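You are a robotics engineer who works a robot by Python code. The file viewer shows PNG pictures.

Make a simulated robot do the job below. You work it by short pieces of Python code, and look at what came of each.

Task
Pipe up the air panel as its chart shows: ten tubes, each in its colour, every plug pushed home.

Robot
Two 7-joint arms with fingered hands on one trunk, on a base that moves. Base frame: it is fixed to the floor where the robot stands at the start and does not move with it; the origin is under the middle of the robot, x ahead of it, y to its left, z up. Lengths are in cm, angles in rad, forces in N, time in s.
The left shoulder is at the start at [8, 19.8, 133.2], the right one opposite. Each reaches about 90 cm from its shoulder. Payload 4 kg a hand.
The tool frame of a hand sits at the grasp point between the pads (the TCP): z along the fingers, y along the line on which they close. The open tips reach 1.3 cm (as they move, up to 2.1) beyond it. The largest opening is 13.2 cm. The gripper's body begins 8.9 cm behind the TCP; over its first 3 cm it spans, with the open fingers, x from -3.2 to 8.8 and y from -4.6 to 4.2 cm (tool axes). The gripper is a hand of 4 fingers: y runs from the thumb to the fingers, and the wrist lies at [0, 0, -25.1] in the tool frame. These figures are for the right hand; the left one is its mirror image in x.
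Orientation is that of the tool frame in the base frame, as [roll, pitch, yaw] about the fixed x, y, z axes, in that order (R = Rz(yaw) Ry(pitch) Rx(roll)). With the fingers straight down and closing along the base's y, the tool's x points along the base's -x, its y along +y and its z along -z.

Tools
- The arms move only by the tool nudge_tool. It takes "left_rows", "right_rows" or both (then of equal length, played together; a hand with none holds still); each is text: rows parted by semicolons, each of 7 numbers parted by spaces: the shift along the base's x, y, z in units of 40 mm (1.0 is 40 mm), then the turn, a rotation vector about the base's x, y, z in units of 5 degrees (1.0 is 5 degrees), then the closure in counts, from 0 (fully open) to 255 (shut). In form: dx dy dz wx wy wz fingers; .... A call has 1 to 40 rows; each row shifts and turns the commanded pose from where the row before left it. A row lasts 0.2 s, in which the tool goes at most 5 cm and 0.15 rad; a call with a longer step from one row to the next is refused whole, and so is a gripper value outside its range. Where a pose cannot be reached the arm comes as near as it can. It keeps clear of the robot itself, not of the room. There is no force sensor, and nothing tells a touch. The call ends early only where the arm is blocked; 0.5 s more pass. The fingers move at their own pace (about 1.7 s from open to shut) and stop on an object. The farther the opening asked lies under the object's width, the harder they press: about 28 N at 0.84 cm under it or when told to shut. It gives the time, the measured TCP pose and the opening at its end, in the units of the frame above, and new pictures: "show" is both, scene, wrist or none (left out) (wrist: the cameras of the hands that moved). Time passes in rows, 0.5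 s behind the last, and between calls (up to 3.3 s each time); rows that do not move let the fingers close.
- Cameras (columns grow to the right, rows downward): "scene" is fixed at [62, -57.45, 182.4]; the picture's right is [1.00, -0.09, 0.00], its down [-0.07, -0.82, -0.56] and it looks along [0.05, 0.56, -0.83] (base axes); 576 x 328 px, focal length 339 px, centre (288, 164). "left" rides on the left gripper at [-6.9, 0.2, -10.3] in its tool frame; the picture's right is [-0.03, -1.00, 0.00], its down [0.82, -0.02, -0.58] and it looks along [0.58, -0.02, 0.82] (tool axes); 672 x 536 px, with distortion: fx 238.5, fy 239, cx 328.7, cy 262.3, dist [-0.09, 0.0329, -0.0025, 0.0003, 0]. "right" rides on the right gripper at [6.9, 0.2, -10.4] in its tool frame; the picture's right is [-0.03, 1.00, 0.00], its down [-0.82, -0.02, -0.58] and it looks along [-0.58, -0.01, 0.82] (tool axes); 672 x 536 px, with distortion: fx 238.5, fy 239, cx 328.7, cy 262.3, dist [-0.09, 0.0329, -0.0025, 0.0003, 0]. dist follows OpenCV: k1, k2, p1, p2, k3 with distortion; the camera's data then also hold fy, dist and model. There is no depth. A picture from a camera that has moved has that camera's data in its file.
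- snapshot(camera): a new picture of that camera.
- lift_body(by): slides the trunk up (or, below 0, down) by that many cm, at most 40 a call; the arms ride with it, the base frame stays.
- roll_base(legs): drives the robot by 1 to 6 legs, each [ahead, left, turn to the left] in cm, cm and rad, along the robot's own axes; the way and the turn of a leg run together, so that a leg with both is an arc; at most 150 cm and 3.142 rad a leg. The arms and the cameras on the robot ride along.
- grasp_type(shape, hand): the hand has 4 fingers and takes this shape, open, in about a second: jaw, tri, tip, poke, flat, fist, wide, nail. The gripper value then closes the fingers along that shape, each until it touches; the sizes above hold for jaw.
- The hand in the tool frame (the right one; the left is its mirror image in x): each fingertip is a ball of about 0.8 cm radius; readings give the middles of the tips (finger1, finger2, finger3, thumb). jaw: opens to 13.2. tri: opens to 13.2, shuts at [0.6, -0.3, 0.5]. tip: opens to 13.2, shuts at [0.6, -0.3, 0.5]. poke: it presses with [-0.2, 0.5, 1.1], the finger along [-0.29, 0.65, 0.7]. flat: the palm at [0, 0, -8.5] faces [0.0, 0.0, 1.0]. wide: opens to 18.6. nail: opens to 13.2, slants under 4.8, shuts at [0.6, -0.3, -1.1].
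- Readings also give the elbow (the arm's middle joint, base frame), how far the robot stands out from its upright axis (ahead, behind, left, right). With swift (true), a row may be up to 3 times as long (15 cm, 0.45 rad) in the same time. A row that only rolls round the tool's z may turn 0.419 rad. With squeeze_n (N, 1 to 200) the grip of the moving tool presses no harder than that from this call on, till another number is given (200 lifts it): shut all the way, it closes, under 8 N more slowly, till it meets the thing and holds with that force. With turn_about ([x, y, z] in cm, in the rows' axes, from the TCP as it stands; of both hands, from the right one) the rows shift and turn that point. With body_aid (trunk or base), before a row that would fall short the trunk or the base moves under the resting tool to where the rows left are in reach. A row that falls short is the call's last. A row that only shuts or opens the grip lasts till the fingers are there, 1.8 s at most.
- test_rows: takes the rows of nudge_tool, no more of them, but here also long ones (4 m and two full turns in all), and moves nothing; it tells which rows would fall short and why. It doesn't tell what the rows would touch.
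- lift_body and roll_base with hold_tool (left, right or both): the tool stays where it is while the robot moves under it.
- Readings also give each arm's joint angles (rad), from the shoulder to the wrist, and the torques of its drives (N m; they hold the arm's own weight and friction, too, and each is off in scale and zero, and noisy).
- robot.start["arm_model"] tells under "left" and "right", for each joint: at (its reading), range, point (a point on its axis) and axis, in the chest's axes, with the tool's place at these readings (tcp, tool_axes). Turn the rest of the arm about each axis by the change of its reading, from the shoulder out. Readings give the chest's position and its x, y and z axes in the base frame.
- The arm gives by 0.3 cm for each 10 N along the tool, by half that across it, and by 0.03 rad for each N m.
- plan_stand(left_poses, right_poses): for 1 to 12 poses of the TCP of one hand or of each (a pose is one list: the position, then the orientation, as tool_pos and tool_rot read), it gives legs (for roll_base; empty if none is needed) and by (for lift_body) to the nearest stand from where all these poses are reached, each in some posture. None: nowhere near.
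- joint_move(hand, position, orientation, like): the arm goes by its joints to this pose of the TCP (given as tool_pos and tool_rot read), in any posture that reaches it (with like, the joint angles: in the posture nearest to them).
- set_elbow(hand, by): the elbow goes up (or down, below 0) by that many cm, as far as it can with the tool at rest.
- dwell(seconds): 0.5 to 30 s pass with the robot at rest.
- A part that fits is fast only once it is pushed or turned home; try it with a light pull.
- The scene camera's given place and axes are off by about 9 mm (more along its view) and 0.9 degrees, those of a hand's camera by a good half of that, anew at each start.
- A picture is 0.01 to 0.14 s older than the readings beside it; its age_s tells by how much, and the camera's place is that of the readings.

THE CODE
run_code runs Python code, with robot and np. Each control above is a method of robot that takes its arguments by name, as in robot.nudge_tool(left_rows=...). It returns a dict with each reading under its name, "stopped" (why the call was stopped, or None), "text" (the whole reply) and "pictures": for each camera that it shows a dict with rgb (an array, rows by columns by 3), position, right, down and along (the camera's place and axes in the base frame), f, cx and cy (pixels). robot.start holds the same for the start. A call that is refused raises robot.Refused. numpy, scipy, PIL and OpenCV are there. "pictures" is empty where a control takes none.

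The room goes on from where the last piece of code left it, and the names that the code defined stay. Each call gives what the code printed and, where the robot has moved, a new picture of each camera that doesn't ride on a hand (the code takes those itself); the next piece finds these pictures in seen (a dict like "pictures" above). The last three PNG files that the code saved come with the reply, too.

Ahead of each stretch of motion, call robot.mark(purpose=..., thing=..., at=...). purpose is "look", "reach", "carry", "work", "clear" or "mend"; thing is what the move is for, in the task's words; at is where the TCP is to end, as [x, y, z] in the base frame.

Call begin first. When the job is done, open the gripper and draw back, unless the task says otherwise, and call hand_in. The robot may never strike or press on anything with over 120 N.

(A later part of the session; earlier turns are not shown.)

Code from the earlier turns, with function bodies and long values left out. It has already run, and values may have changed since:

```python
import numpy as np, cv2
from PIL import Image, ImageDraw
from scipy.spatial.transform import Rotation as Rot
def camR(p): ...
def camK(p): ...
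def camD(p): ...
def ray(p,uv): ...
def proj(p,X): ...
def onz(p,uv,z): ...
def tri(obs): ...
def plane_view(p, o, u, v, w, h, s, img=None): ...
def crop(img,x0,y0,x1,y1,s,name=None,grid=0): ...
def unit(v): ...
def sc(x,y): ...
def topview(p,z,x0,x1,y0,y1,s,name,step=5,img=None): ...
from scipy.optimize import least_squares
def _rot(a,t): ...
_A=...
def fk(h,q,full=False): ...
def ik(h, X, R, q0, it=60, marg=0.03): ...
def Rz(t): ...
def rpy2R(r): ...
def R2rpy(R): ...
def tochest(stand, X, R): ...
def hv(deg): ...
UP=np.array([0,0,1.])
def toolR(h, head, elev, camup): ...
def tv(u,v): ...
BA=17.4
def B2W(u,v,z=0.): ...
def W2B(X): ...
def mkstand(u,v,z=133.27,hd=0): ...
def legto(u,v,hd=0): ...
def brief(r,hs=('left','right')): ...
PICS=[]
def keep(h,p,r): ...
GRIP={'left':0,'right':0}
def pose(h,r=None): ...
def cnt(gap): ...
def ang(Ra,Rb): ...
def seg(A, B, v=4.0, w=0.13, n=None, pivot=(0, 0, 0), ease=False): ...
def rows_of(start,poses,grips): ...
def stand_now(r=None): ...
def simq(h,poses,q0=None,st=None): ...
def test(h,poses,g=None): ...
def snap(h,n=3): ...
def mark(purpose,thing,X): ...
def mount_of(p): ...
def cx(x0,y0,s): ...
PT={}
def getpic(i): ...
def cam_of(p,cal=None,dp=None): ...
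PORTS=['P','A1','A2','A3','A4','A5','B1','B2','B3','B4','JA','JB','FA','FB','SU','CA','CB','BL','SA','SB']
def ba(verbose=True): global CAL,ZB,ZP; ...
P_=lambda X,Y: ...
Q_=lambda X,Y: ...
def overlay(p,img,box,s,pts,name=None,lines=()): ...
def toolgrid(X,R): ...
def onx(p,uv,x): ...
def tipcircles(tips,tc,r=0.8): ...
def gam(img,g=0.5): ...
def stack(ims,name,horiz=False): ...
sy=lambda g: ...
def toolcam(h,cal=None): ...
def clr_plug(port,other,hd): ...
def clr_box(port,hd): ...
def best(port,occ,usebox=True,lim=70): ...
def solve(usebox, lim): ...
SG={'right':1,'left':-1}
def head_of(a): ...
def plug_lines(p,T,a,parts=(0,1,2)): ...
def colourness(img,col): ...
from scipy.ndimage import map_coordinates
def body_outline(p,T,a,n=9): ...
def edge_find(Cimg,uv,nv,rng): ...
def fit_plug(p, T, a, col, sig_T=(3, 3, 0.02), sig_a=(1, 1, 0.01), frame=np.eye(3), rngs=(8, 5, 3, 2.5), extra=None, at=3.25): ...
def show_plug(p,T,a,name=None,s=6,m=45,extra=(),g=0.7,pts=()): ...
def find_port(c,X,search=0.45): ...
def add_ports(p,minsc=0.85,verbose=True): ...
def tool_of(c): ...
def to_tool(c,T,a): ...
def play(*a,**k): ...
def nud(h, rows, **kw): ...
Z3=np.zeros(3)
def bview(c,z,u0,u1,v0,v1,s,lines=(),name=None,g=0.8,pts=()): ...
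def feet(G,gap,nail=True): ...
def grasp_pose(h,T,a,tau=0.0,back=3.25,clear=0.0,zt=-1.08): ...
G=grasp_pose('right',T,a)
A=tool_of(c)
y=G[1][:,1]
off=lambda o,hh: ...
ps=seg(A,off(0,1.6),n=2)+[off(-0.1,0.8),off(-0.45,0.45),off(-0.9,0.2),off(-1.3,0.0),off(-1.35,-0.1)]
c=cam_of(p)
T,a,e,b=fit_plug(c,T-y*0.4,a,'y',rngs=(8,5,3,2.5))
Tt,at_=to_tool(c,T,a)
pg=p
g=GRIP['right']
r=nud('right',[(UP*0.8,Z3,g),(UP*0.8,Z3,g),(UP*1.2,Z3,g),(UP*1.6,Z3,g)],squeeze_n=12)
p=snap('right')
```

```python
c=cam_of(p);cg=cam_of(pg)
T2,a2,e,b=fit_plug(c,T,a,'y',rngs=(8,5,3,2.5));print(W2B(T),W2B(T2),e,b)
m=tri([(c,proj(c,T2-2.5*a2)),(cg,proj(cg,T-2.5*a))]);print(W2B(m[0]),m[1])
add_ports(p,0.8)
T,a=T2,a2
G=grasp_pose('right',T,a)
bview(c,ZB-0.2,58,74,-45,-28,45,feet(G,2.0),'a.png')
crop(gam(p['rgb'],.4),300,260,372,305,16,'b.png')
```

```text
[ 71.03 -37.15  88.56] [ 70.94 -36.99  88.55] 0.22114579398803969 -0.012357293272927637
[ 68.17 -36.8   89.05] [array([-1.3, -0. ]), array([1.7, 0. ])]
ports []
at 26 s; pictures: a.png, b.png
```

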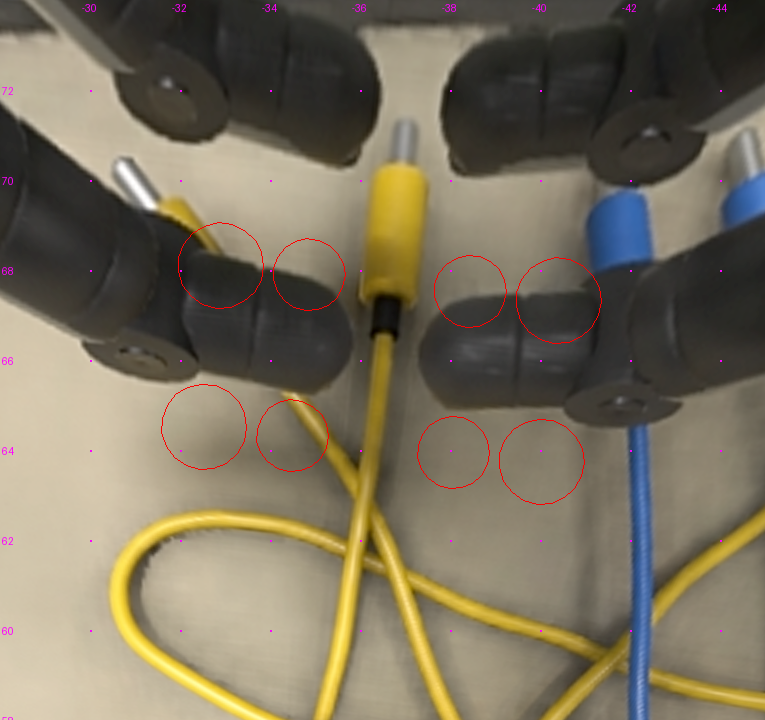

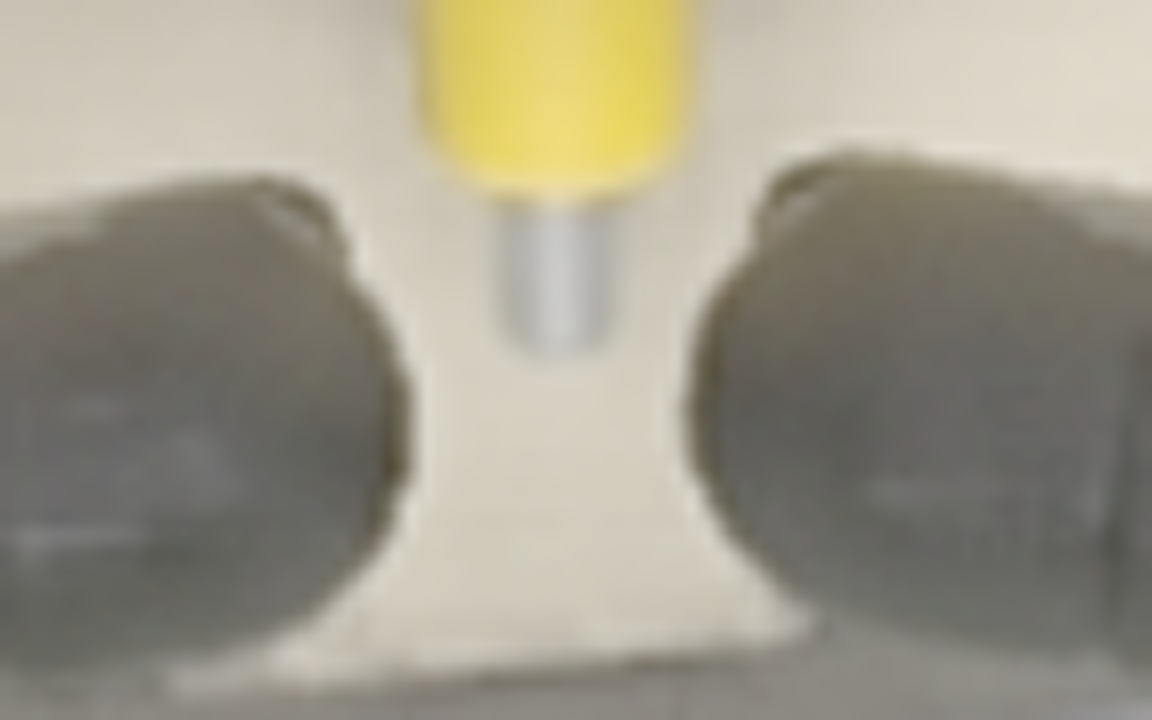

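```python
mark('mend','yellow tube plug',G[0])
a8=Rz(np.radians(-7))@a
G=grasp_pose('right',T-3.0*a+3.0*a8,a8,back=3.0-3.6);A=tool_of(c);y=G[1][:,1]
ps=seg(A,off(0,1.8),n=3)+[off(0,0.9),off(-0.2,0.4),off(-0.4,0.0),off(-0.4,-0.25),off(-0.4,-0.35)]
r=play('right',ps,cnt(2.1),start=A);print(r['right_joint torques'],r['right_fingertips'])
p=snap('right');c=cam_of(p)
T,a,e,b=fit_plug(c,T,a,'y',rngs=(8,5,3,2.5));Tt,at_=to_tool(c,T,a);print('pinch point in tool',Tt-3.0*at_,at_,e,b,'tool',W2B(tool_of(c)[0]),G[0][2])
show_plug(c,T,a,'b.png',4,m=120)
```

```text
right t 28.4 at B [ 69.76 -37.47  87.82] err [0.14 0.01 0.45] 0.13 deg gap 2.16 q [0.05 0.04 0.88 0.88 2.32 2.26 0.92]
[0.68, 8.91, 9.5, 4.21, -0.31, -0.3, -0.02] [[1.79, 1.86, -1.08], [-1.75, 1.73, -1.12], [-1.82, -1.76, -1.09], [1.83, -1.84, -1.01]]
pinch point in tool [ 1.66  0.48 -1.01] [-0.99  0.1   0.14] 0.3534709460098443 -0.012158683914118493 tool [ 69.69 -37.51  87.62] 87.72315541497527
at 29 s; pictures: scene, b.png
```

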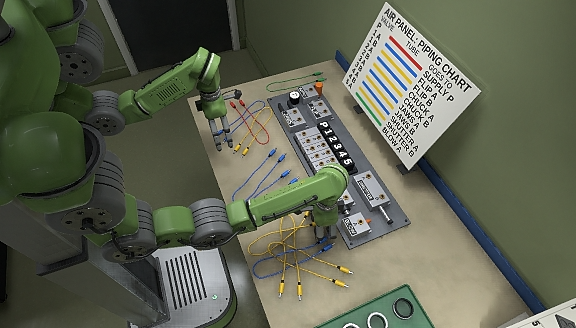

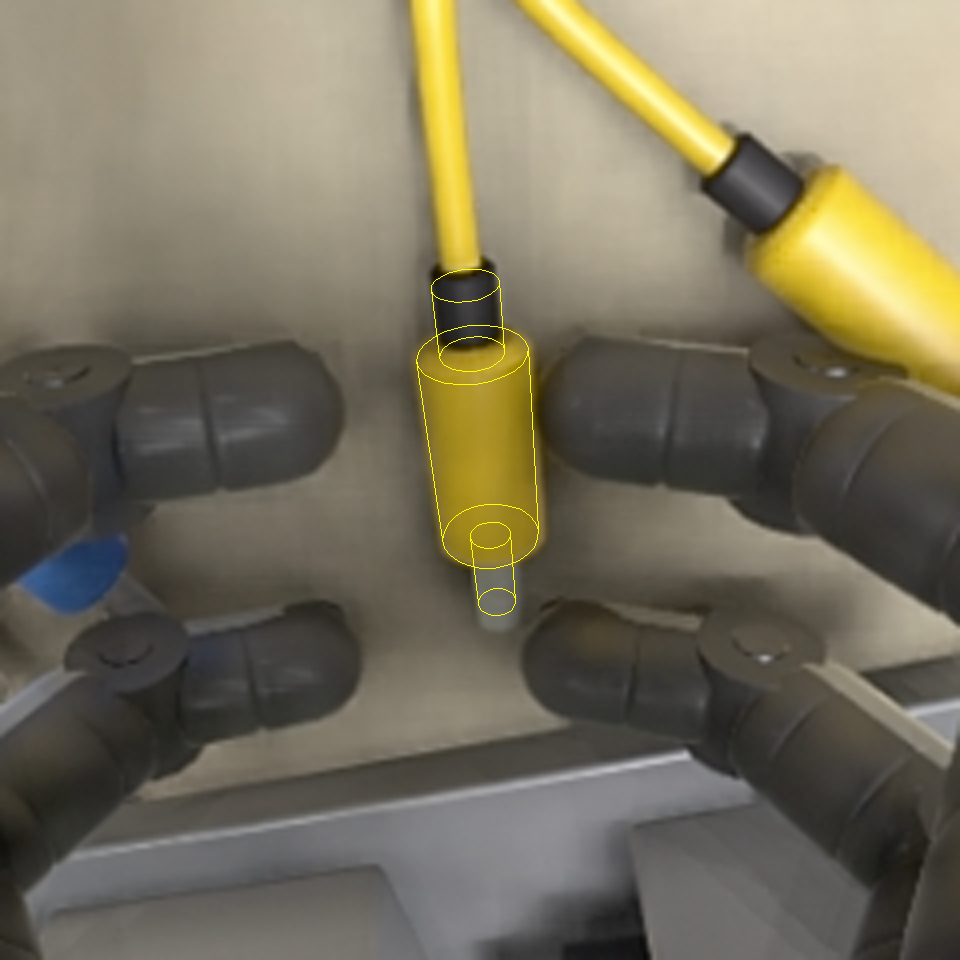

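```python
r=nud('right',[(Z3,Z3,255)],squeeze_n=5);print(r['right_fingertips'])
pg=snap('right');g=255
r=nud('right',[(UP*0.8,Z3,g)]*4);print(r['right_fingertips'])
p=snap('right')
stack([crop(gam(q['rgb'],.6),290,160,385,320,5) for q in (pg,p)],'b.png',True)
```

```text
right t 29.4 None at B [ 69.85 -37.53  87.65] gap 1.19 tq [-0.19, 9.0, 9.49, 4.03, 0.09, 0.14, -0.05]
[[1.81, 1.31, -1.07], [-1.82, 1.18, -1.12], [-1.76, -1.11, -1.03], [1.73, -1.39, -1.1]]
right t 31.0 None at B [ 69.49 -37.62  90.58] gap 0.33 tq [0.04, 12.29, 12.31, 5.58, 0.0, 0.11, -0.02]
[[1.76, 1.28, -1.11], [-1.84, 0.64, -1.07], [-1.82, -0.48, -1.16], [1.78, -1.15, -1.07]]
at 31 s; pictures: scene, b.png
```

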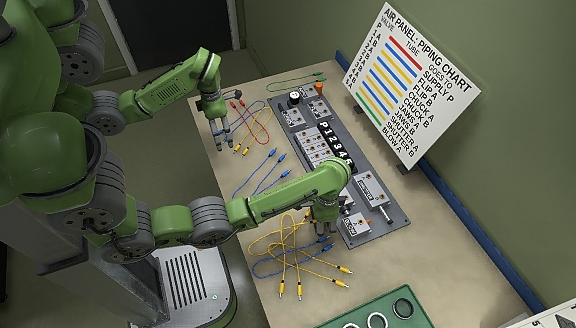

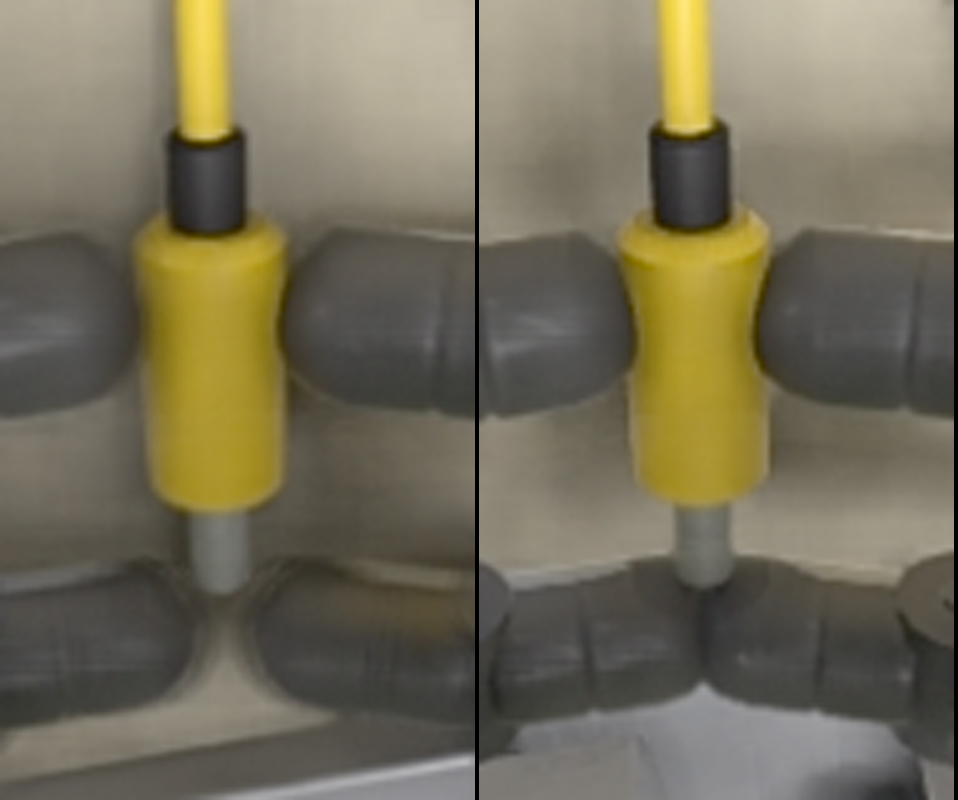

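```python
A=pose('right');an=hv(BA+20);Tn=B2W(67.0,-26.0,ZB)+an*3.05
G0=grasp_pose('right',Tn,an,back=3.05-3.6)
mid=((A[0]+G0[0])/2*[1,1,0]+UP*91.3,seg(A,G0,n=2)[0][1])
ps=seg(A,mid,n=2)+seg(mid,(G0[0]+UP*2.0,G0[1]),n=3)+[(G0[0]+UP*.8,G0[1]),(G0[0]+UP*.15,G0[1])]
G=grasp_pose('right',Tn,an,back=3.2)
n=len(ps);ps+=[ps[-1]]+seg(ps[-1],(G[0]+UP*0.9,G[1]),n=3)
gs=[255]*n+[cnt(2.3)]*4
r=play('right',ps,gs,squeeze_n=5)
p=snap('right');c=cam_of(p)
T,a,e,b=fit_plug(c,Tn,an,'y',rngs=(12,8,5,3,2.5));Tt,at_=to_tool(c,T,a);print('pinch point in tool',Tt-3.2*at_,at_,e,b,'tool',W2B(tool_of(c)[0]),G[0][2])
show_plug(c,T,a,'b.png',3,m=160)
```

```text
right t 34.5 at B [ 65.21 -26.4   88.86] err [0.04 0.27 0.24] 0.18 deg gap 2.2 q [-0.2  -0.16  1.04  0.97  2.27  2.34  0.55]
pinch point in tool [-1.55 -0.23  0.14] [-0.96  0.28  0.01] 0.24302057670479935 -0.0022975480519679264 tool [ 65.32 -26.44  88.73] 87.72315541497527
at 35 s; pictures: scene, b.png
```

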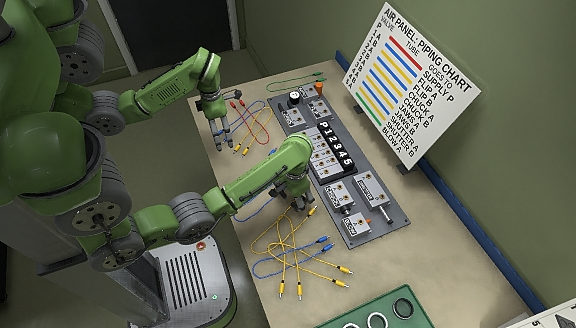

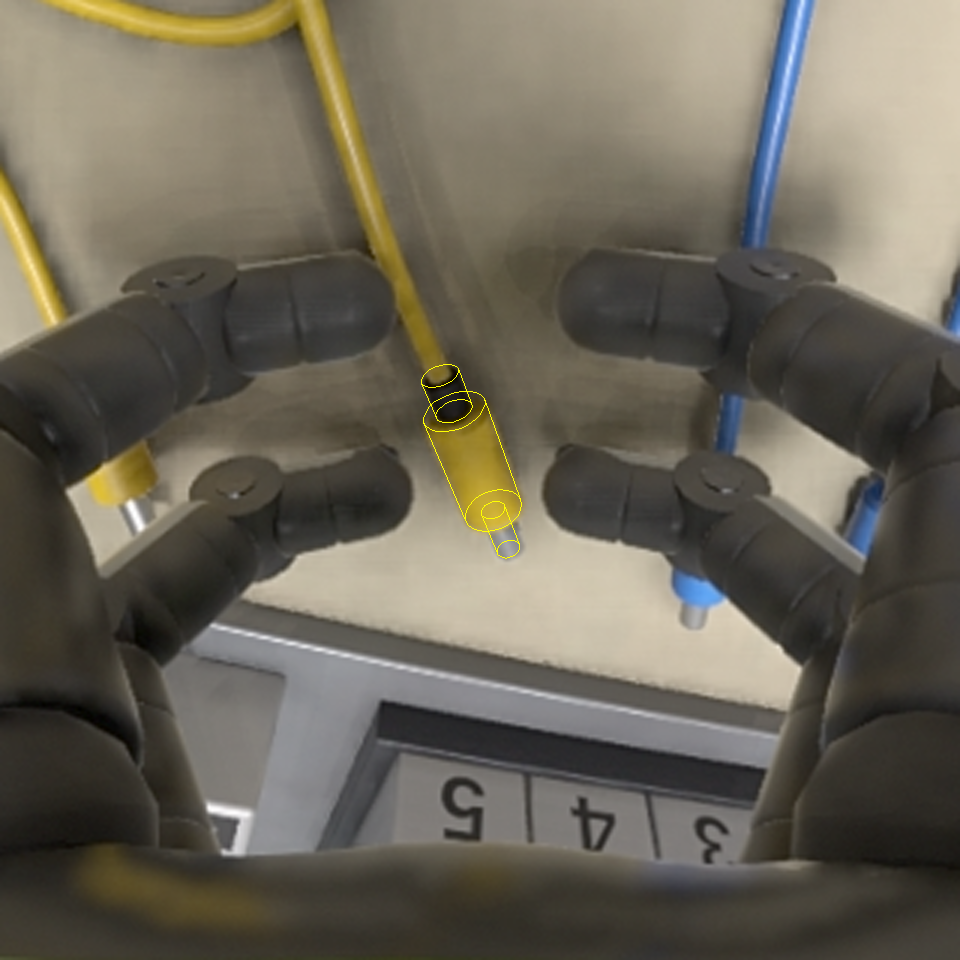

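```python
def flat(a): return unit([a[0],a[1],0])
a=flat(a);G=grasp_pose('right',T,a,back=3.15);A=tool_of(c);y=G[1][:,1]
mark('reach','yellow tube plug',G[0])
ps=seg(A,off(0,0.8),n=2)+[off(0,0.2),off(0,-0.25),off(0,-0.25)]
n=len(ps);ps+=[ps[-1]]*3
r=play('right',ps,[GRIP['right']]*n+[255]*3,start=A,squeeze_n=5);print(r['right_joint torques'],r['right_fingertips'])
pg=snap('right',1);g=255
mark('carry','yellow tube plug to CHUCK B',PT['CB']+UP*4)
r=nud('right',[(UP*0.8,Z3,g)]*3+[(UP*1.5,Z3,g)]);print(r['right_fingertips'])
p=snap('right')
stack([crop(gam(q['rgb'],.6),290,190,385,350,5) for q in (pg,p)],'b.png',True)
```

```text
right t 36.9 at B [ 65.45 -27.04  87.61] err [0.01 0.12 0.14] 0.35 deg gap 0.57 q [-0.18 -0.17  1.07  0.9   2.32  2.26  0.3 ]
[-0.32, 7.63, 9.04, 4.24, 0.22, -0.27, 0.04] [[1.76, 0.76, -1.06], [-1.83, 1.36, -1.06], [-1.74, -1.26, -1.15], [1.69, -0.91, -1.18]]
right t 38.4 None at B [ 65.45 -27.33  91.34] gap 0.52 tq [-0.22, 10.85, 12.38, 5.77, 0.0, 0.08, -0.02]
[[1.8, 0.68, -1.01], [-1.81, 1.26, -1.12], [-1.87, -1.21, -1.13], [1.69, -0.91, -1.18]]
at 38 s; pictures: scene, b.png
```

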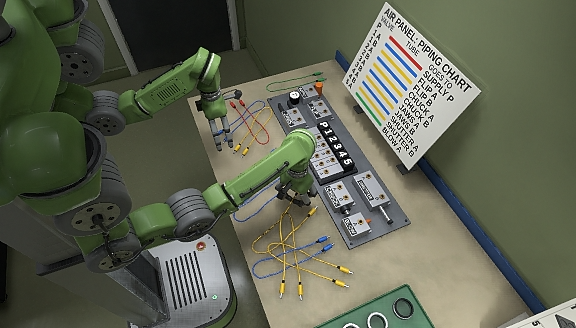

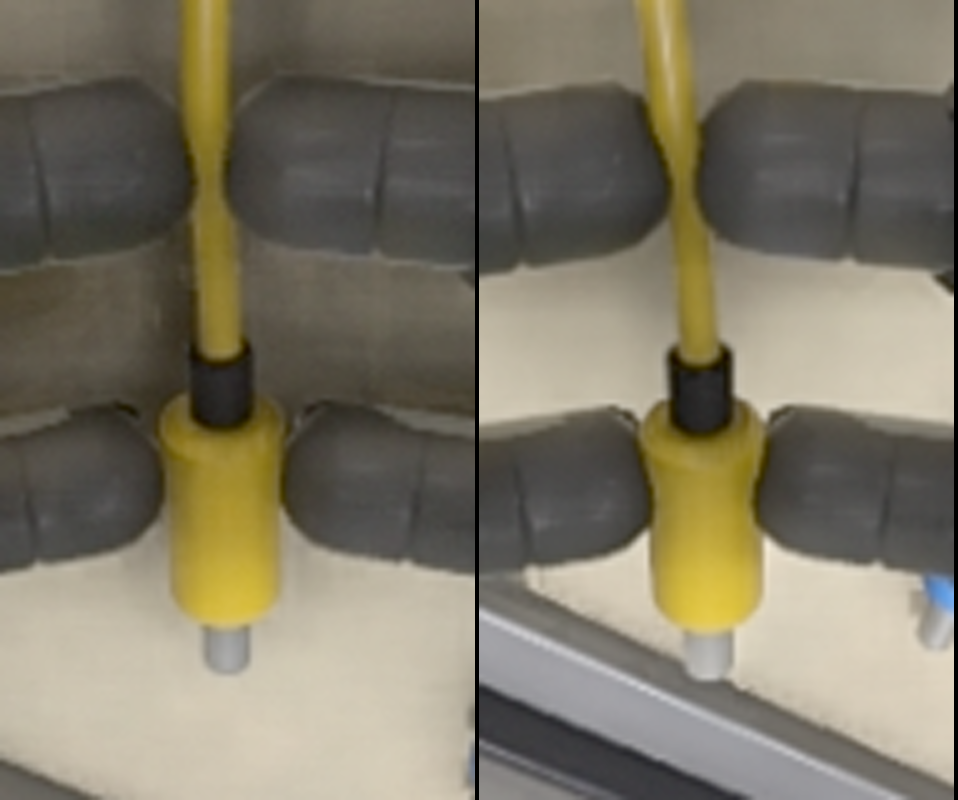

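```python
def smooth(t): t=np.clip(t,0,1);return t*t*(3-2*t)
def resample(fn,v=3.5,w=0.135,N=400):
    P=[fn(t) for t in np.linspace(0,1,N)]
    d=np.r_[0,np.cumsum([max(np.linalg.norm(P[i+1][0]-P[i][0])/v,ang(P[i][1],P[i+1][1])/w) for i in range(N-1)])]
    n=int(np.ceil(d[-1]));return [fn(t) for t in np.interp(np.linspace(0,d[-1],n+1)[1:],d,np.linspace(0,1,N))]
def her(h,R,head=None):
    # heading, elevation, roll (deg; roll 0 = camera on top)
    z=R[:,2];e=np.degrees(np.arcsin(np.clip(-z[2],-1,1)))
    if head is None: head=head_of(z)
    else: e=np.degrees(np.arctan2(-z[2],z@hv(head)))
    Q=toolR(h,head,e,True).T@R;return head,e,np.degrees(np.arctan2(Q[1,0],Q[0,0]))
def herR(h,head,e,ro): return toolR(h,head,e,True)@Rz(np.radians(ro))
def swing(h,A,B,turn=0,lift=0.0,pv=None,vhead=None,lag=0.15,zlead=2.5,v=3.5,xy=(0,1)):
    # between a hand that points down and one that is level (either way round); turn picks the way round of the roll
    pv=np.array([-1.8*SG[h],0,-1.]) if pv is None else pv
    down=A[1][2,2]<B[1][2,2];V,L=(A,B) if down else (B,A)
    hl,el,rl=her(h,L[1]);hd=hl if vhead is None else vhead
    hv_,ev,rv=her(h,V[1],hd);rv=rl+(rv-rl+180)%360-180+360*turn
    E=V[1]@herR(h,hd,ev,rv).T;ev_=Rot.from_matrix(E).as_rotvec()
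    Pv,Pl=V[0]+V[1]@pv,L[0]+L[1]@pv
    def fn(t):
        s=t if down else 1-t;se=np.clip((s-lag)/(1-lag),0,1);sr=np.clip(s/(1-lag*0.5),0,1)
        R=Rot.from_rotvec(ev_*(1-s)).as_matrix()@herR(h,hd+(hl-hd)*s,ev+(el-ev)*se,rv+(rl-rv)*sr)
        P=Pv+(Pl-Pv)*smooth((s-xy[0])/(xy[1]-xy[0]));P[2]=Pv[2]+(Pl[2]-Pv[2])*(1-(1-s)**zlead)+lift*np.sin(np.pi*s**0.8)
        return P-R@pv,R
    return resample(fn,v=v),rv-rl
def ins_pose(h,port,Tt,at_,head,dz):
    # hand level along head (base deg), plug upright, tip dz over the port
    R=toolR(h,head,0,True);d=R@at_;w=np.cross(d,-UP);R=Rot.from_rotvec(unit(w)*np.arcsin(np.linalg.norm(w))).as_matrix()@R if np.linalg.norm(w)>1e-6 else R
    return PT[port]+UP*dz-R@Tt,R
def limits(h,Q):
    g=_A[h]['rng'];return np.minimum(Q-g[:,0],g[:,1]-Q).min(0)
c=cam_of(pg);T,a,e,b=fit_plug(c,T,a,'y');Tt,at_=to_tool(c,T,a);print(Tt,at_,e,b)
Tt=np.array([-4.95,0,-0.88]);at_=np.array([-1.,0,0])
B=ins_pose('right','B2',Tt,at_,BA+18,3.0)
for turn in (0,1,-1):
    ps,ro=swing('right',pose('right'),B,turn,lift=2,xy=(0.1,1));Q,E=simq('right',ps)
    print(turn,round(ro),len(ps),E.max().round(2),Q[-1],limits('right',Q),np.abs(np.diff(Q,axis=0)).max())
```

```text
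[-4.86  0.07 -0.95] [-1.    0.01  0.  ] 0.29038688166764653 0.013087613973289074
0 162 25 0.16 [-0.39  0.26 -0.26  1.71  2.64  0.17 -1.16] [1.48 0.78 0.19 0.66 0.   0.43 1.48] 0.5328865881830909
1 522 70 13.33 [-0.38  0.37 -0.45  1.71 -1.68 -0.07 -3.  ] [1.29 0.29 0.   0.35 0.26 0.48 0.  ] 1.8497343796265242
-1 -198 30 48.99 [ 0.02  0.97 -0.37  2.57  2.86  2.52  3.  ] [1.53 0.74 0.   0.   0.   0.29 0.  ] 2.11185
at 38 s; pictures: none, as the robot has not moved
```

```python
Tt=np.array([-4.88,0.05,-0.92])
B=ins_pose('right','B2',Tt,at_,BA+35,3.0)
ps,ro=swing('right',pose('right'),B,0,lift=2,xy=(0.1,1));Q,E=simq('right',ps);print(len(ps),E.max(),Q[-1],np.abs(np.diff(Q,axis=0)).max())
tx=test('right',ps);print(tx)
if 'every row' in tx:
    mark('carry','yellow tube plug to valve 2B',B[0])
    r=play('right',ps+[B]);print(r['right_fingertips'],r['right_elbow'])
    p=snap('right');c=cam_of(p)
    X,R=tool_of(c)
    overlay(c,gam(p['rgb'],.8),(0,0,672,440),2,[(PT[n],n) for n in PORTS],'a.png',plug_lines(c,X+R@Tt,R@at_))
```

```text
27 6.7579163525057275 [-0.21  0.38 -0.43  1.74  1.43 -0.49  0.41] 1.9392157032392001
right hand would fall short: row 16, 17, 18, 19, 20, 21, 22, 24, 27 (row 16: joint 5 at its end (1 is at the shoulder); short by 0.6 cm and 0.052 rad; another posture of the arm reaches the last pose; with body_aid the robot looks for a place from which the rows are in reach)
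right fingertips at the last pose, as now bent (base frame): [[82.4, 11.7, 102.7], [82.9, 11.3, 99.1], [80.9, 12.9, 99.1], [81.1, 12.7, 102.7]]
at 38 s; pictures: scene
```

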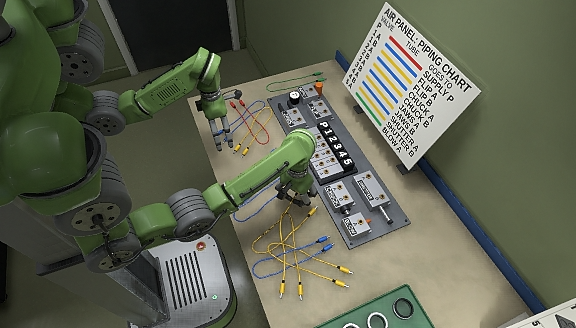

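```python
for hd in (0,-10):
    B=ins_pose('right','B2',Tt,at_,BA+hd,3.0)
    ps,ro=swing('right',pose('right'),B,0,lift=2,xy=(0.1,1));Q,E=simq('right',ps);print(hd,len(ps),E.max(),Q[-1],np.abs(np.diff(Q,axis=0)).max(),limits('right',Q))
    tx=test('right',ps);print(tx)
    if 'every row' in tx: break
if 'every row' in tx:
    mark('carry','yellow tube plug to valve 2B',B[0])
    r=play('right',ps+[B]);print(r['right_fingertips'],r['right_elbow'])
    p=snap('right');c=cam_of(p)
    X,R=tool_of(c)
    overlay(c,gam(p['rgb'],.8),(0,0,672,440),2,[(PT[n],n) for n in PORTS],'a.png',plug_lines(c,X+R@Tt,R@at_))
```

```text
0 23 0.003166836016059126 [-0.57 -0.05  0.56  1.09  1.44  0.65 -0.22] 0.3335852651226777 [1.3  0.78 0.29 0.71 0.43 0.42 2.26]
every row is in reach
right fingertips at the last pose, as now bent (base frame): [[82.0, 11.5, 102.7], [82.2, 11.0, 99.1], [81.5, 13.4, 99.1], [81.5, 13.1, 102.7]]
right t 44.2 at B [ 82.9  -12.74 100.66] err [ 0.13  0.11 -0.3 ] 0.31 deg gap 0.53 q [-0.57 -0.04  0.54  1.1   1.44  0.66 -0.21]
[[1.8, 0.68, -1.01], [-1.93, 1.16, -1.13], [-1.87, -1.21, -1.13], [1.69, -0.91, -1.18]] [39.08, -18.4, 103.5]
at 44 s; pictures: scene, a.png
```

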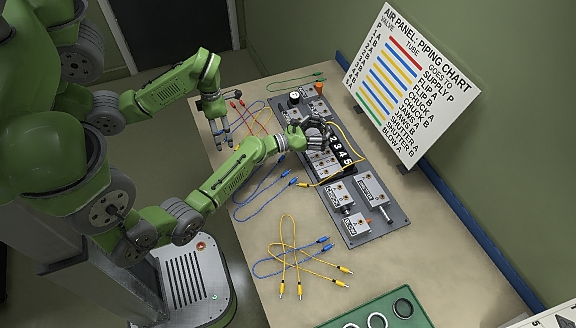

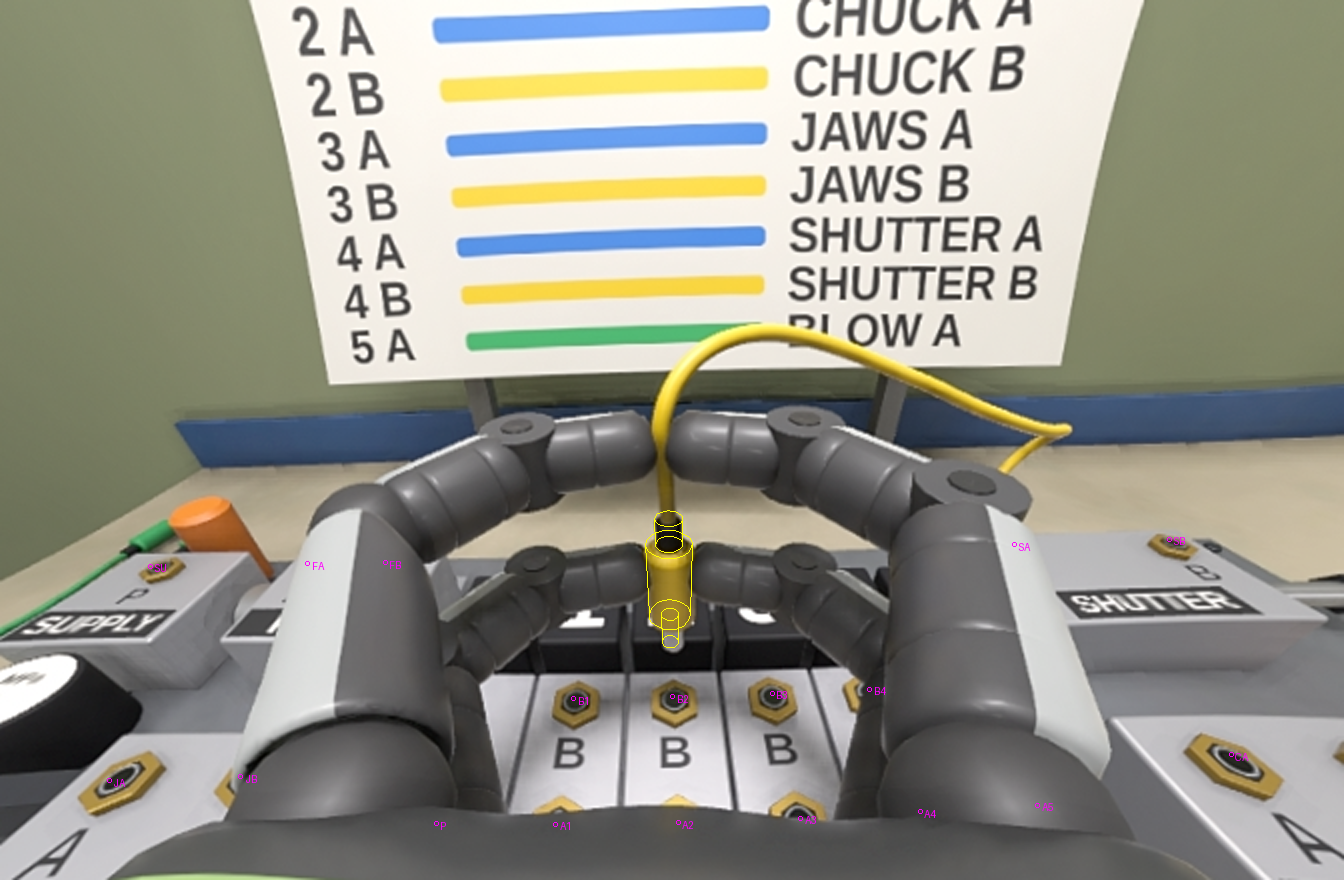

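```python
add_ports(p,0.8)
ba(True)
c=cam_of(p);print(p['dp'][:3],np.degrees(p['dp'][3:]))
def inhand(c,Tt,at_,col,sz=0.04,sa=0.03):
    X,R=tool_of(c)
    T,a,e,b=fit_plug(c,X+R@Tt,R@at_,col,sig_T=(0.5,0.5,sz),sig_a=(1,0.2,sa),frame=R,rngs=(4,3,2.5))
    return R.T@(T-X),R.T@a,e,b
print(inhand(c,Tt,at_,'y'))
X,R=tool_of(c)
def ring(P,r): return [P+r*np.array([np.cos(w),np.sin(w),0]) for w in np.linspace(0,6.283,25)]
u=proj(c,X+R@Tt)
a1=overlay(c,gam(p['rgb'],.7),(295,240,375,375),8,[],None,plug_lines(c,X+R@Tt,R@at_)+[ring(PT['B2'],.45),ring(PT['B2'],.27)])
a2=crop(gam(p['rgb'],.7),295,240,375,375,8)
stack([a1,a2],'b.png',True)
```

```text
ports ['B1 [-0.09 -0.07] 0.97', 'B2 [-0.09 -0.02] 0.89', 'B3 [-0.14  0.03] 0.96', 'JA [ 0.05 -0.27] 0.95', 'CA [-0.19  0.12] 0.94']
rms 0.51 ZP 92.96 ZB 88.53
left [-0.03 -0.06 -0.8 ] [ 0.1  -0.51  0.13]
right [-0.38 -0.08 -0.35] [ 0.87 -0.14  0.04]
scene [-0.17 -0.07  0.82] [ 0.32 -1.51  0.3 ]
A1 [77.74 -9.6  92.96]; A2 [ 77.8  -13.01  92.96]; A3 [ 77.86 -16.41  92.96]; A4 [ 77.92 -19.82  92.96]; A5 [ 77.98 -23.23  92.95]; B1 [81.85 -9.53 92.96]; B2 [ 81.91 -12.93  92.97]; B3 [ 81.97 -16.34  92.95]; B4 [ 82.03 -19.75  92.96]; BL [ 79.63 -42.72  92.96]; Bb1t [ 68.92 -15.85  88.54]; Bb2t [ 70.32 -19.57  88.53]; Bc1t [ 70.55 -40.52  88.51]; Bl1t [48.83  7.19 88.54]; Bl2t [50.88  3.49 88.48]; CA [ 79.37 -29.9   92.98]; CB [ 79.48 -33.9   92.96]; FA [89.17  4.74 92.96]; FB [89.21  0.73 92.96]; JA [78.81  4.55 92.96]; JB [78.85  0.53 92.96]; P [77.68 -6.19 92.96]; SA [ 89.84 -29.73  92.96]; SB [ 89.98 -37.7   92.96]; SU [89.03 13.05 92.96]; Ya1c [ 65.91 -32.39  88.54]; Ya1t [ 70.39 -30.93  88.55]; Ya2c [ 66.03 -35.43  88.54]; Ya2mt [ 68.12 -35.64  88.55]; Ya2t [ 70.68 -35.9   88.52]; Yl1t [53.09 -2.43 88.52]; Yl2t [55.04 -4.9  88.49]; gauge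 [82.29 12.94 92.48]; orange [92.52 13.28 94.05]; plateFR [ 74.14 -47.76  88.68]; screwFR [ 75.27 -46.61  89.01]; 
[ 0.01 -0.02  0.05] [-0.02 -0.02  0.08]
(array([-4.96,  0.14, -0.87]), array([-1.  ,  0.03,  0.02]), 0.41157868053286056, np.float64(-0.5625097769875994))
at 44 s; pictures: b.png
```

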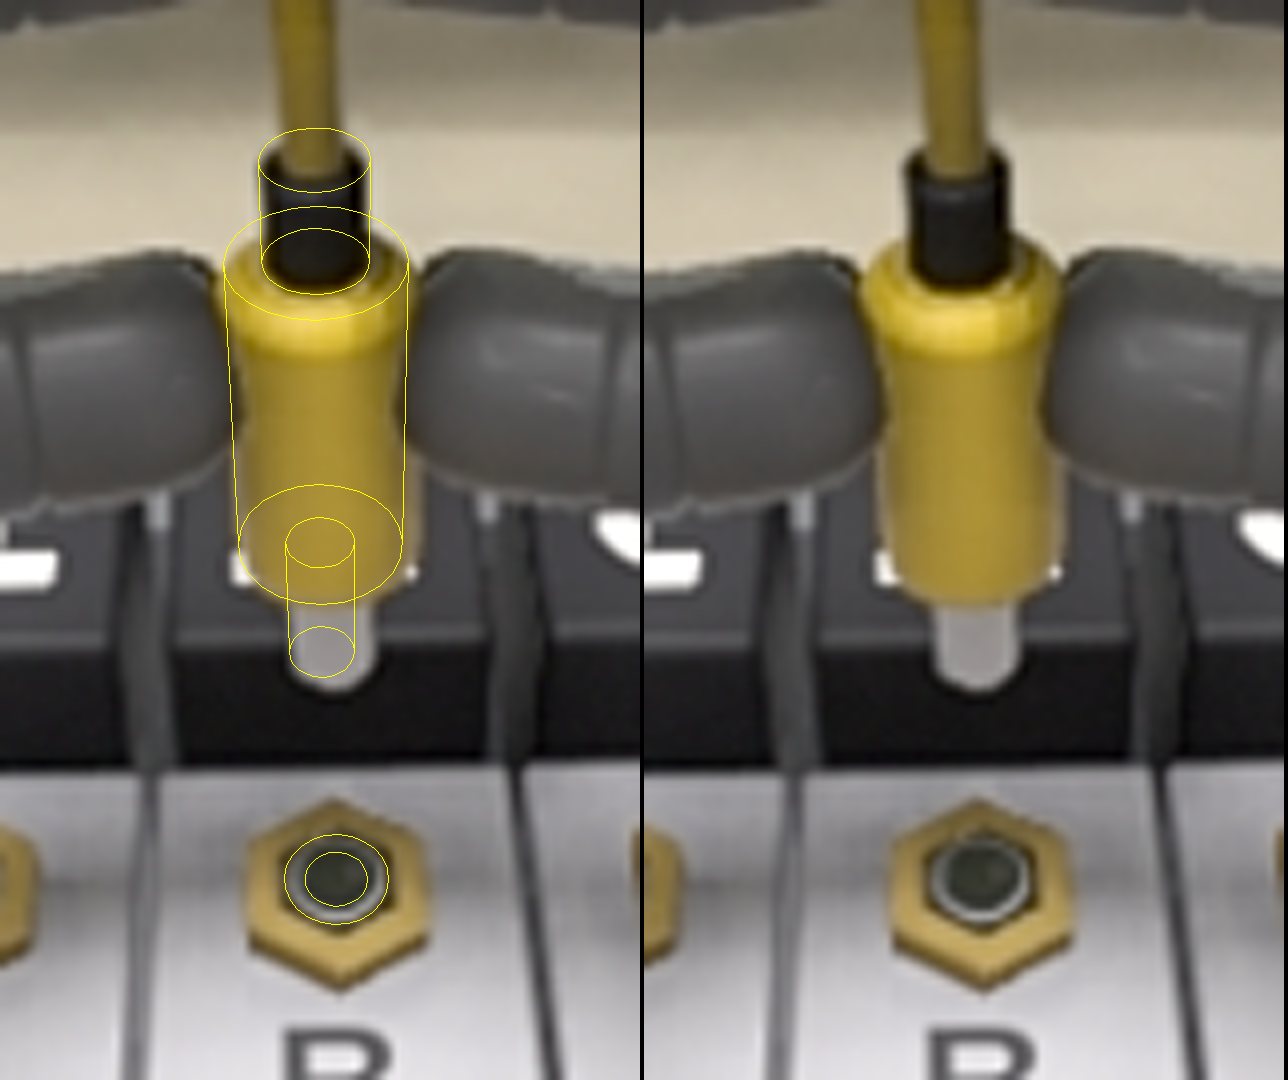

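```python
lib7=r'''
DIM=dict(ls=1.2,lb=2.6,lc=0.8,rs=0.3,rb=0.65,rc=0.32,cs=0.08,cf=0.15,cr=0.2)
_W=np.linspace(0,2*np.pi,72,endpoint=False)
def feats(p,T,a,D=None):
    D=D or DIM;a=unit(a);C=np.array(p['position']);d=T-2.5*a-C;dp=d-a*(d@a);Dd=np.linalg.norm(dp);e2=dp/Dd;e1=np.cross(a,e2)
    ls,lb,lc,rs,rb,rc=[D[k] for k in('ls','lb','lc','rs','rb','rc')]
    u0,u1=proj(p,np.array([T-3*a,T]));t=unit(u1-u0);m=np.array([-t[1],t[0]])
    if (proj(p,T+0.1*e1)-u1)@m<0: m=-m
    cosf=unit(d)@a;hid=max(cosf,0)/max(np.sqrt(1-cosf**2),.2)
    X=[];N=[];K=[]
    def sides(r,ss,k):
        sa=r/Dd
        for g in(1,-1):
            for s in ss: X.append(T-a*s+r*(g*e1*np.sqrt(1-sa*sa)-e2*sa));N.append(g*m);K.append(k)
    sides(rs,np.linspace(0.2,max(0.35,ls-0.15-0.5*hid),3),0)
    sides(rb,np.linspace(ls+0.3,ls+lb-0.3,8),1)
    sides(rc,np.linspace(ls+lb+0.15,ls+lb+lc-0.15,3),2)
    U=list(proj(p,np.array(X)))
    circ=np.outer(np.cos(_W),e1)+np.outer(np.sin(_W),e2)
    def arc(rings,angs,k):
        Q=proj(p,np.concatenate([T-a*s+r*circ for s,r in rings]))
        for w in np.radians(angs):
            n=t*np.cos(w)+m*np.sin(w);v=Q@n;ww=np.exp((v-v.max())/0.02);U.append(ww@Q/ww.sum());N.append(n);K.append(k)
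    arc([(0,rs-D['cs']),(D['cs'],rs)],(-45,-25,-10,0,10,25,45),3)
    arc([(ls,rb-D['cf']),(ls+D['cf'],rb)],(-55,-40,-10,0,10,40,55),4)
    arc([(ls+lb,rc)],(-45,-25,-10,0,10,25,45),5)
    return np.array(U),np.array(N),np.array(K)
def edges(img,uv,nv,rng):
    t=np.arange(-rng-.75,rng+.76,0.25);Q=uv[:,None]+nv[:,None]*t[None,:,None]
    v=np.stack([map_coordinates(img[...,j],[Q[...,1],Q[...,0]],order=1,mode='nearest') for j in range(3)],-1)
    g=np.linalg.norm(v[:,6:]-v[:,:-6],axis=2);tt=t[3:-3];k=(g*(1-0.25*(tt/rng)**2)).argmax(1);off=np.zeros(len(uv));st=np.zeros(len(uv))
    for i in range(len(uv)):
        st[i]=g[i,k[i]];lo=max(k[i]-4,0);w=np.maximum(g[i,lo:k[i]+5]-0.6*st[i],0);off[i]=(w@tt[lo:k[i]+5])/max(w.sum(),1e-6)
    return off,st
def finger_mask(c,uv):
    # points hidden by a fingertip
    w=np.ones(len(uv))
    if 'tips' in c:
        tc=toolcam(c['hand']);d=ray(tc,uv)
        for t in c['tips']:
            q=t-tc['position'];w[np.linalg.norm(np.cross(d,q),axis=1)<0.88]=0
    return w
def fit2(c,T,a,sig_T=(3,3,0.02),sig_a=(1,1,0.01),frame=np.eye(3),rngs=(3,2,1.5),at=3.15,ret=False):
    img=c['rgb'].astype(np.float32);a0=unit(a);P0=T-a0*at;x=np.r_[P0,a0]
    for rng in rngs:
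        aa=unit(x[3:]);uv,nv,K=feats(c,x[:3]+aa*at,aa);off,st=edges(img,uv,nv,rng);E=uv+nv*off[:,None];w=np.clip(st/45,0.05,1)*finger_mask(c,uv)
        def res(x):
            aa=unit(x[3:]);u=feats(c,x[:3]+aa*at,aa)[0]
            return np.r_[((u-E)*nv).sum(1)*w/0.35,frame.T@(x[:3]-P0)/sig_T,frame.T@(aa-a0)/sig_a,(np.linalg.norm(x[3:])-1)*100]
        s=least_squares(res,x,loss='cauchy',diff_step=None,x_scale=[.1,.1,.1,.03,.03,.03]);x=s.x
    aa=unit(x[3:]);rr=s.fun[:len(E)]*.35
    out=(x[:3]+aa*at,aa,np.array([np.sum((rr*w)[K==k])/max(np.sum((w*w)[K==k]),1e-6) for k in range(6)]))
    return out+((E,nv,w),) if ret else out
def draw_fit(c,T,a,s=7,m=(32,50),extra=(),g=0.7):
    u=proj(c,T-1.5*unit(a));x0=int(u[0]-m[0]);y0=int(u[1]-m[1])
    im=overlay(c,gam(c['rgb'],g),(x0,y0,x0+2*m[0],y0+2*m[1]),s,[],None,list(extra));d=ImageDraw.Draw(im)
    for q in feats(c,T,a)[0]:
        U,V=(q-[max(x0,0),max(y0,0)]+.5)*s-.5;d.ellipse([U-1.5,V-1.5,U+1.5,V+1.5],fill=(255,0,0))
    return im
def ring(P,r): return [P+r*np.array([np.cos(w),np.sin(w),0]) for w in np.linspace(0,6.283,25)]
'''
open('lib7.py','w').write(lib7); exec(lib7)
RB=0.65;RS=0.3;RC=0.32;ZBENCH=87.95;ZB=ZBENCH+RB
print([(q.get('i'),q['t']) for q in PICS])
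cal_set=[]
for i,T0,hd in ((6,(70.7,-35.9),-6),(7,(70.7,-35.9),-7),(8,(70.7,-35.9),-7),(11,(71,-35.9),-6),(12,(71,-36.5),-5),(14,(70.95,-37),-6),(15,(70.95,-37.2),-7),(18,(69.2,-24.3),36),(19,(69.4,-24.2),36)):
    cc=cam_of(PICS[i]);T_,a_,e,b=fit_plug(cc,B2W(*T0,ZB),hv(BA+hd),'y',rngs=(12,8,5,3))
    T_[2]=ZB;T_,a_,rr,ed=fit2(cc,T_,flat(a_),sig_T=(3,3,.02),ret=True);cal_set.append((cc,T_,a_,ed));print(i,W2B(T_),round(head_of(a_)-BA,1),rr)
stack([draw_fit(*cs_[:3],s=5) for cs_ in (cal_set[1],cal_set[4],cal_set[6],cal_set[8])],'a.png',True)
```

```text
[(None, 0.0), (None, 0.0), (None, 3.1), (3, 3.1), (4, 5.9), (5, 5.9), (6, 7.6), (7, 8.7), (8, 11.4), (9, 12.9), (10, 14.8), (11, 21.5), (12, 23.2), (13, 25.1), (14, 26.4), (15, 28.4), (16, 29.4), (17, 31.0), (18, 34.5), (19, 36.9), (20, 38.4), (21, 44.2)]
6 [ 70.64 -35.9   88.61] -5.8 [-0.22  0.2  -0.23 -0.    0.02  0.01]
7 [ 70.65 -35.97  88.6 ] -7.5 [-0.28  0.31 -0.1  -0.    0.06  0.02]
8 [ 70.76 -36.04  88.7 ] -8.3 [-0.05  0.01 -0.18  0.07 -0.18  0.05]
11 [ 71.16 -35.97  88.6 ] -7.2 [-0.12  0.43 -0.2  -0.1   0.22 -0.03]
12 [ 71.04 -36.32  88.6 ] -4.5 [-0.07  0.2  -0.31 -0.    0.05  0.08]
14 [ 70.99 -37.01  88.61] -6.1 [-0.03  0.32  0.16 -0.02  0.04  0.03]
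15 [ 71.06 -36.98  88.67] -6.8 [ 0.26  0.25 -0.48  0.05 -0.25  0.05]
18 [ 69.45 -24.17  88.58] 36.7 [-0.26  0.29 -0.22  0.03  0.02  0.01]
19 [ 69.29 -24.27  88.61] 36.5 [ 0.08  0.31 -0.12  0.02 -0.09  0.07]
at 44 s; pictures: a.png
```

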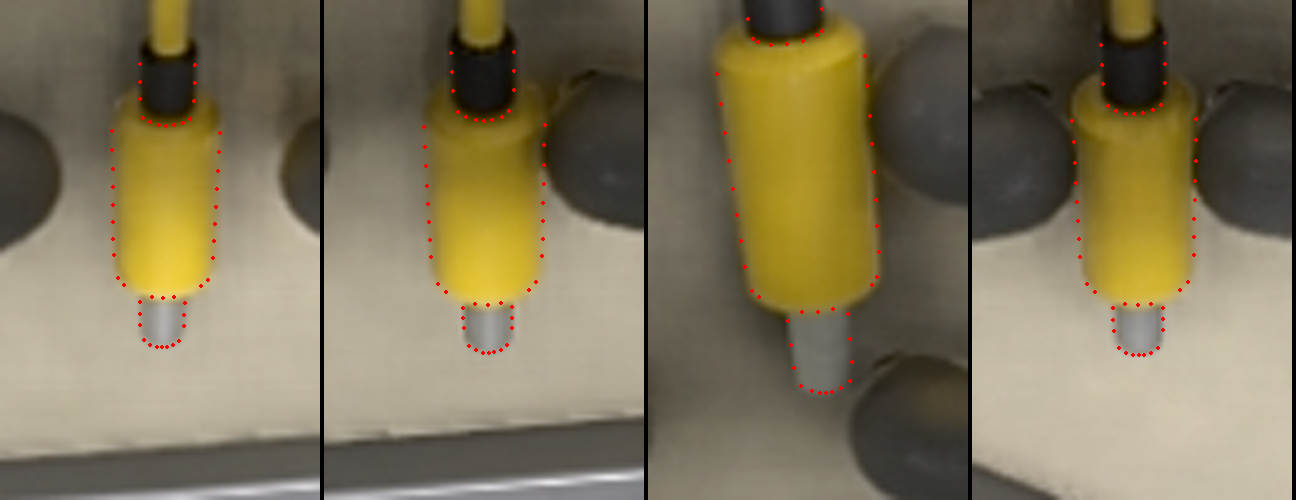

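```python
def inhand(c,Tt,at_,sz=0.05,sa=0.05,rngs=(4,3,2,1.5)):
    X,R=tool_of(c)
    T,a,rr=fit2(c,X+R@Tt,R@at_,sig_T=(0.5,0.5,sz),sig_a=(1,0.2,sa),frame=R,rngs=rngs)
    return R.T@(T-X),R.T@a,rr
def measure(h,port,Tt,at_,name='b.png',n=3,quiet=False):
    p=snap(h,n);c=cam_of(p);Tt,at_,rr=inhand(c,Tt,at_);X,R=tool_of(c)
    Y,sc,_=find_port(c,PT[port])
    if sc<0.8: Y=PT[port].copy()
    d=X+R@Tt-Y;f_=flat(R[:,2]);l_=np.cross(UP,f_);aw=R@at_
    print('tip in tool',Tt,'axis',at_,'res',rr);print(' port seen',W2B(Y-PT[port])[:2],'%.2f'%sc,'| tip-port fwd %.2f left %.2f up %.2f | lean fwd %.1f left %.1f'%(d@f_,d@l_,d[2],np.degrees(aw@f_),np.degrees(aw@l_)))
    if name: draw_fit(c,X+R@Tt,aw,s=6,m=(45,62),extra=[ring(Y,.45)]).save(name)
    return p,c,Tt,at_,Y
def aim(c,Tt,at_,Y,dz,lean=0.0):
    X,R=tool_of(c);d=R@at_;tgt=-UP*np.cos(np.radians(lean))-flat(R[:,2])*np.sin(np.radians(lean));w=np.cross(d,tgt);R2_=Rot.from_rotvec(w).as_matrix()@R
    return (X,R),(Y+UP*dz-R2_@Tt,R2_)
print(inhand(cam_of(PICS[20]),Tt,at_))
Tt=np.array([-4.93,0.1,-0.92])
p,c,Tt,at_,Y=measure('right','B2',Tt,at_,None)
A,B=aim(c,Tt,at_,Y,0.55)
r=play('right',seg(A,B,v=1.0)+[B],start=A)
p,c,Tt,at_,Y=measure('right','B2',Tt,at_)
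```

```text
(array([-4.96,  0.1 , -0.99]), array([-1.  ,  0.01, -0.01]), array([-0.34,  0.06, -0.28,  0.05, -0.11,  0.09]))
tip in tool [-4.6   0.14 -1.27] axis [-1.    0.02  0.01] res [ 0.13  0.06 -0.25  0.09 -0.22  0.06]
 port seen [-0.03  0.01] 0.89 | tip-port fwd -0.27 left 0.00 up 3.12 | lean fwd 0.5 left -1.1
right t 45.2 at B [ 83.11 -12.82  98.26] err [-0.08  0.07  0.15] 0.35 deg gap 0.53 q [-0.57  0.01  0.46  1.07  1.34  0.66 -0.08]
tip in tool [-4.58  0.13 -1.28] axis [-1.    0.02  0.01] res [-0.05  0.02 -0.02  0.16 -0.2   0.05]
 port seen [0. 0.] 0.77 | tip-port fwd -0.14 left 0.19 up 0.86 | lean fwd 0.6 left -0.1
at 45 s; pictures: scene, b.png
```

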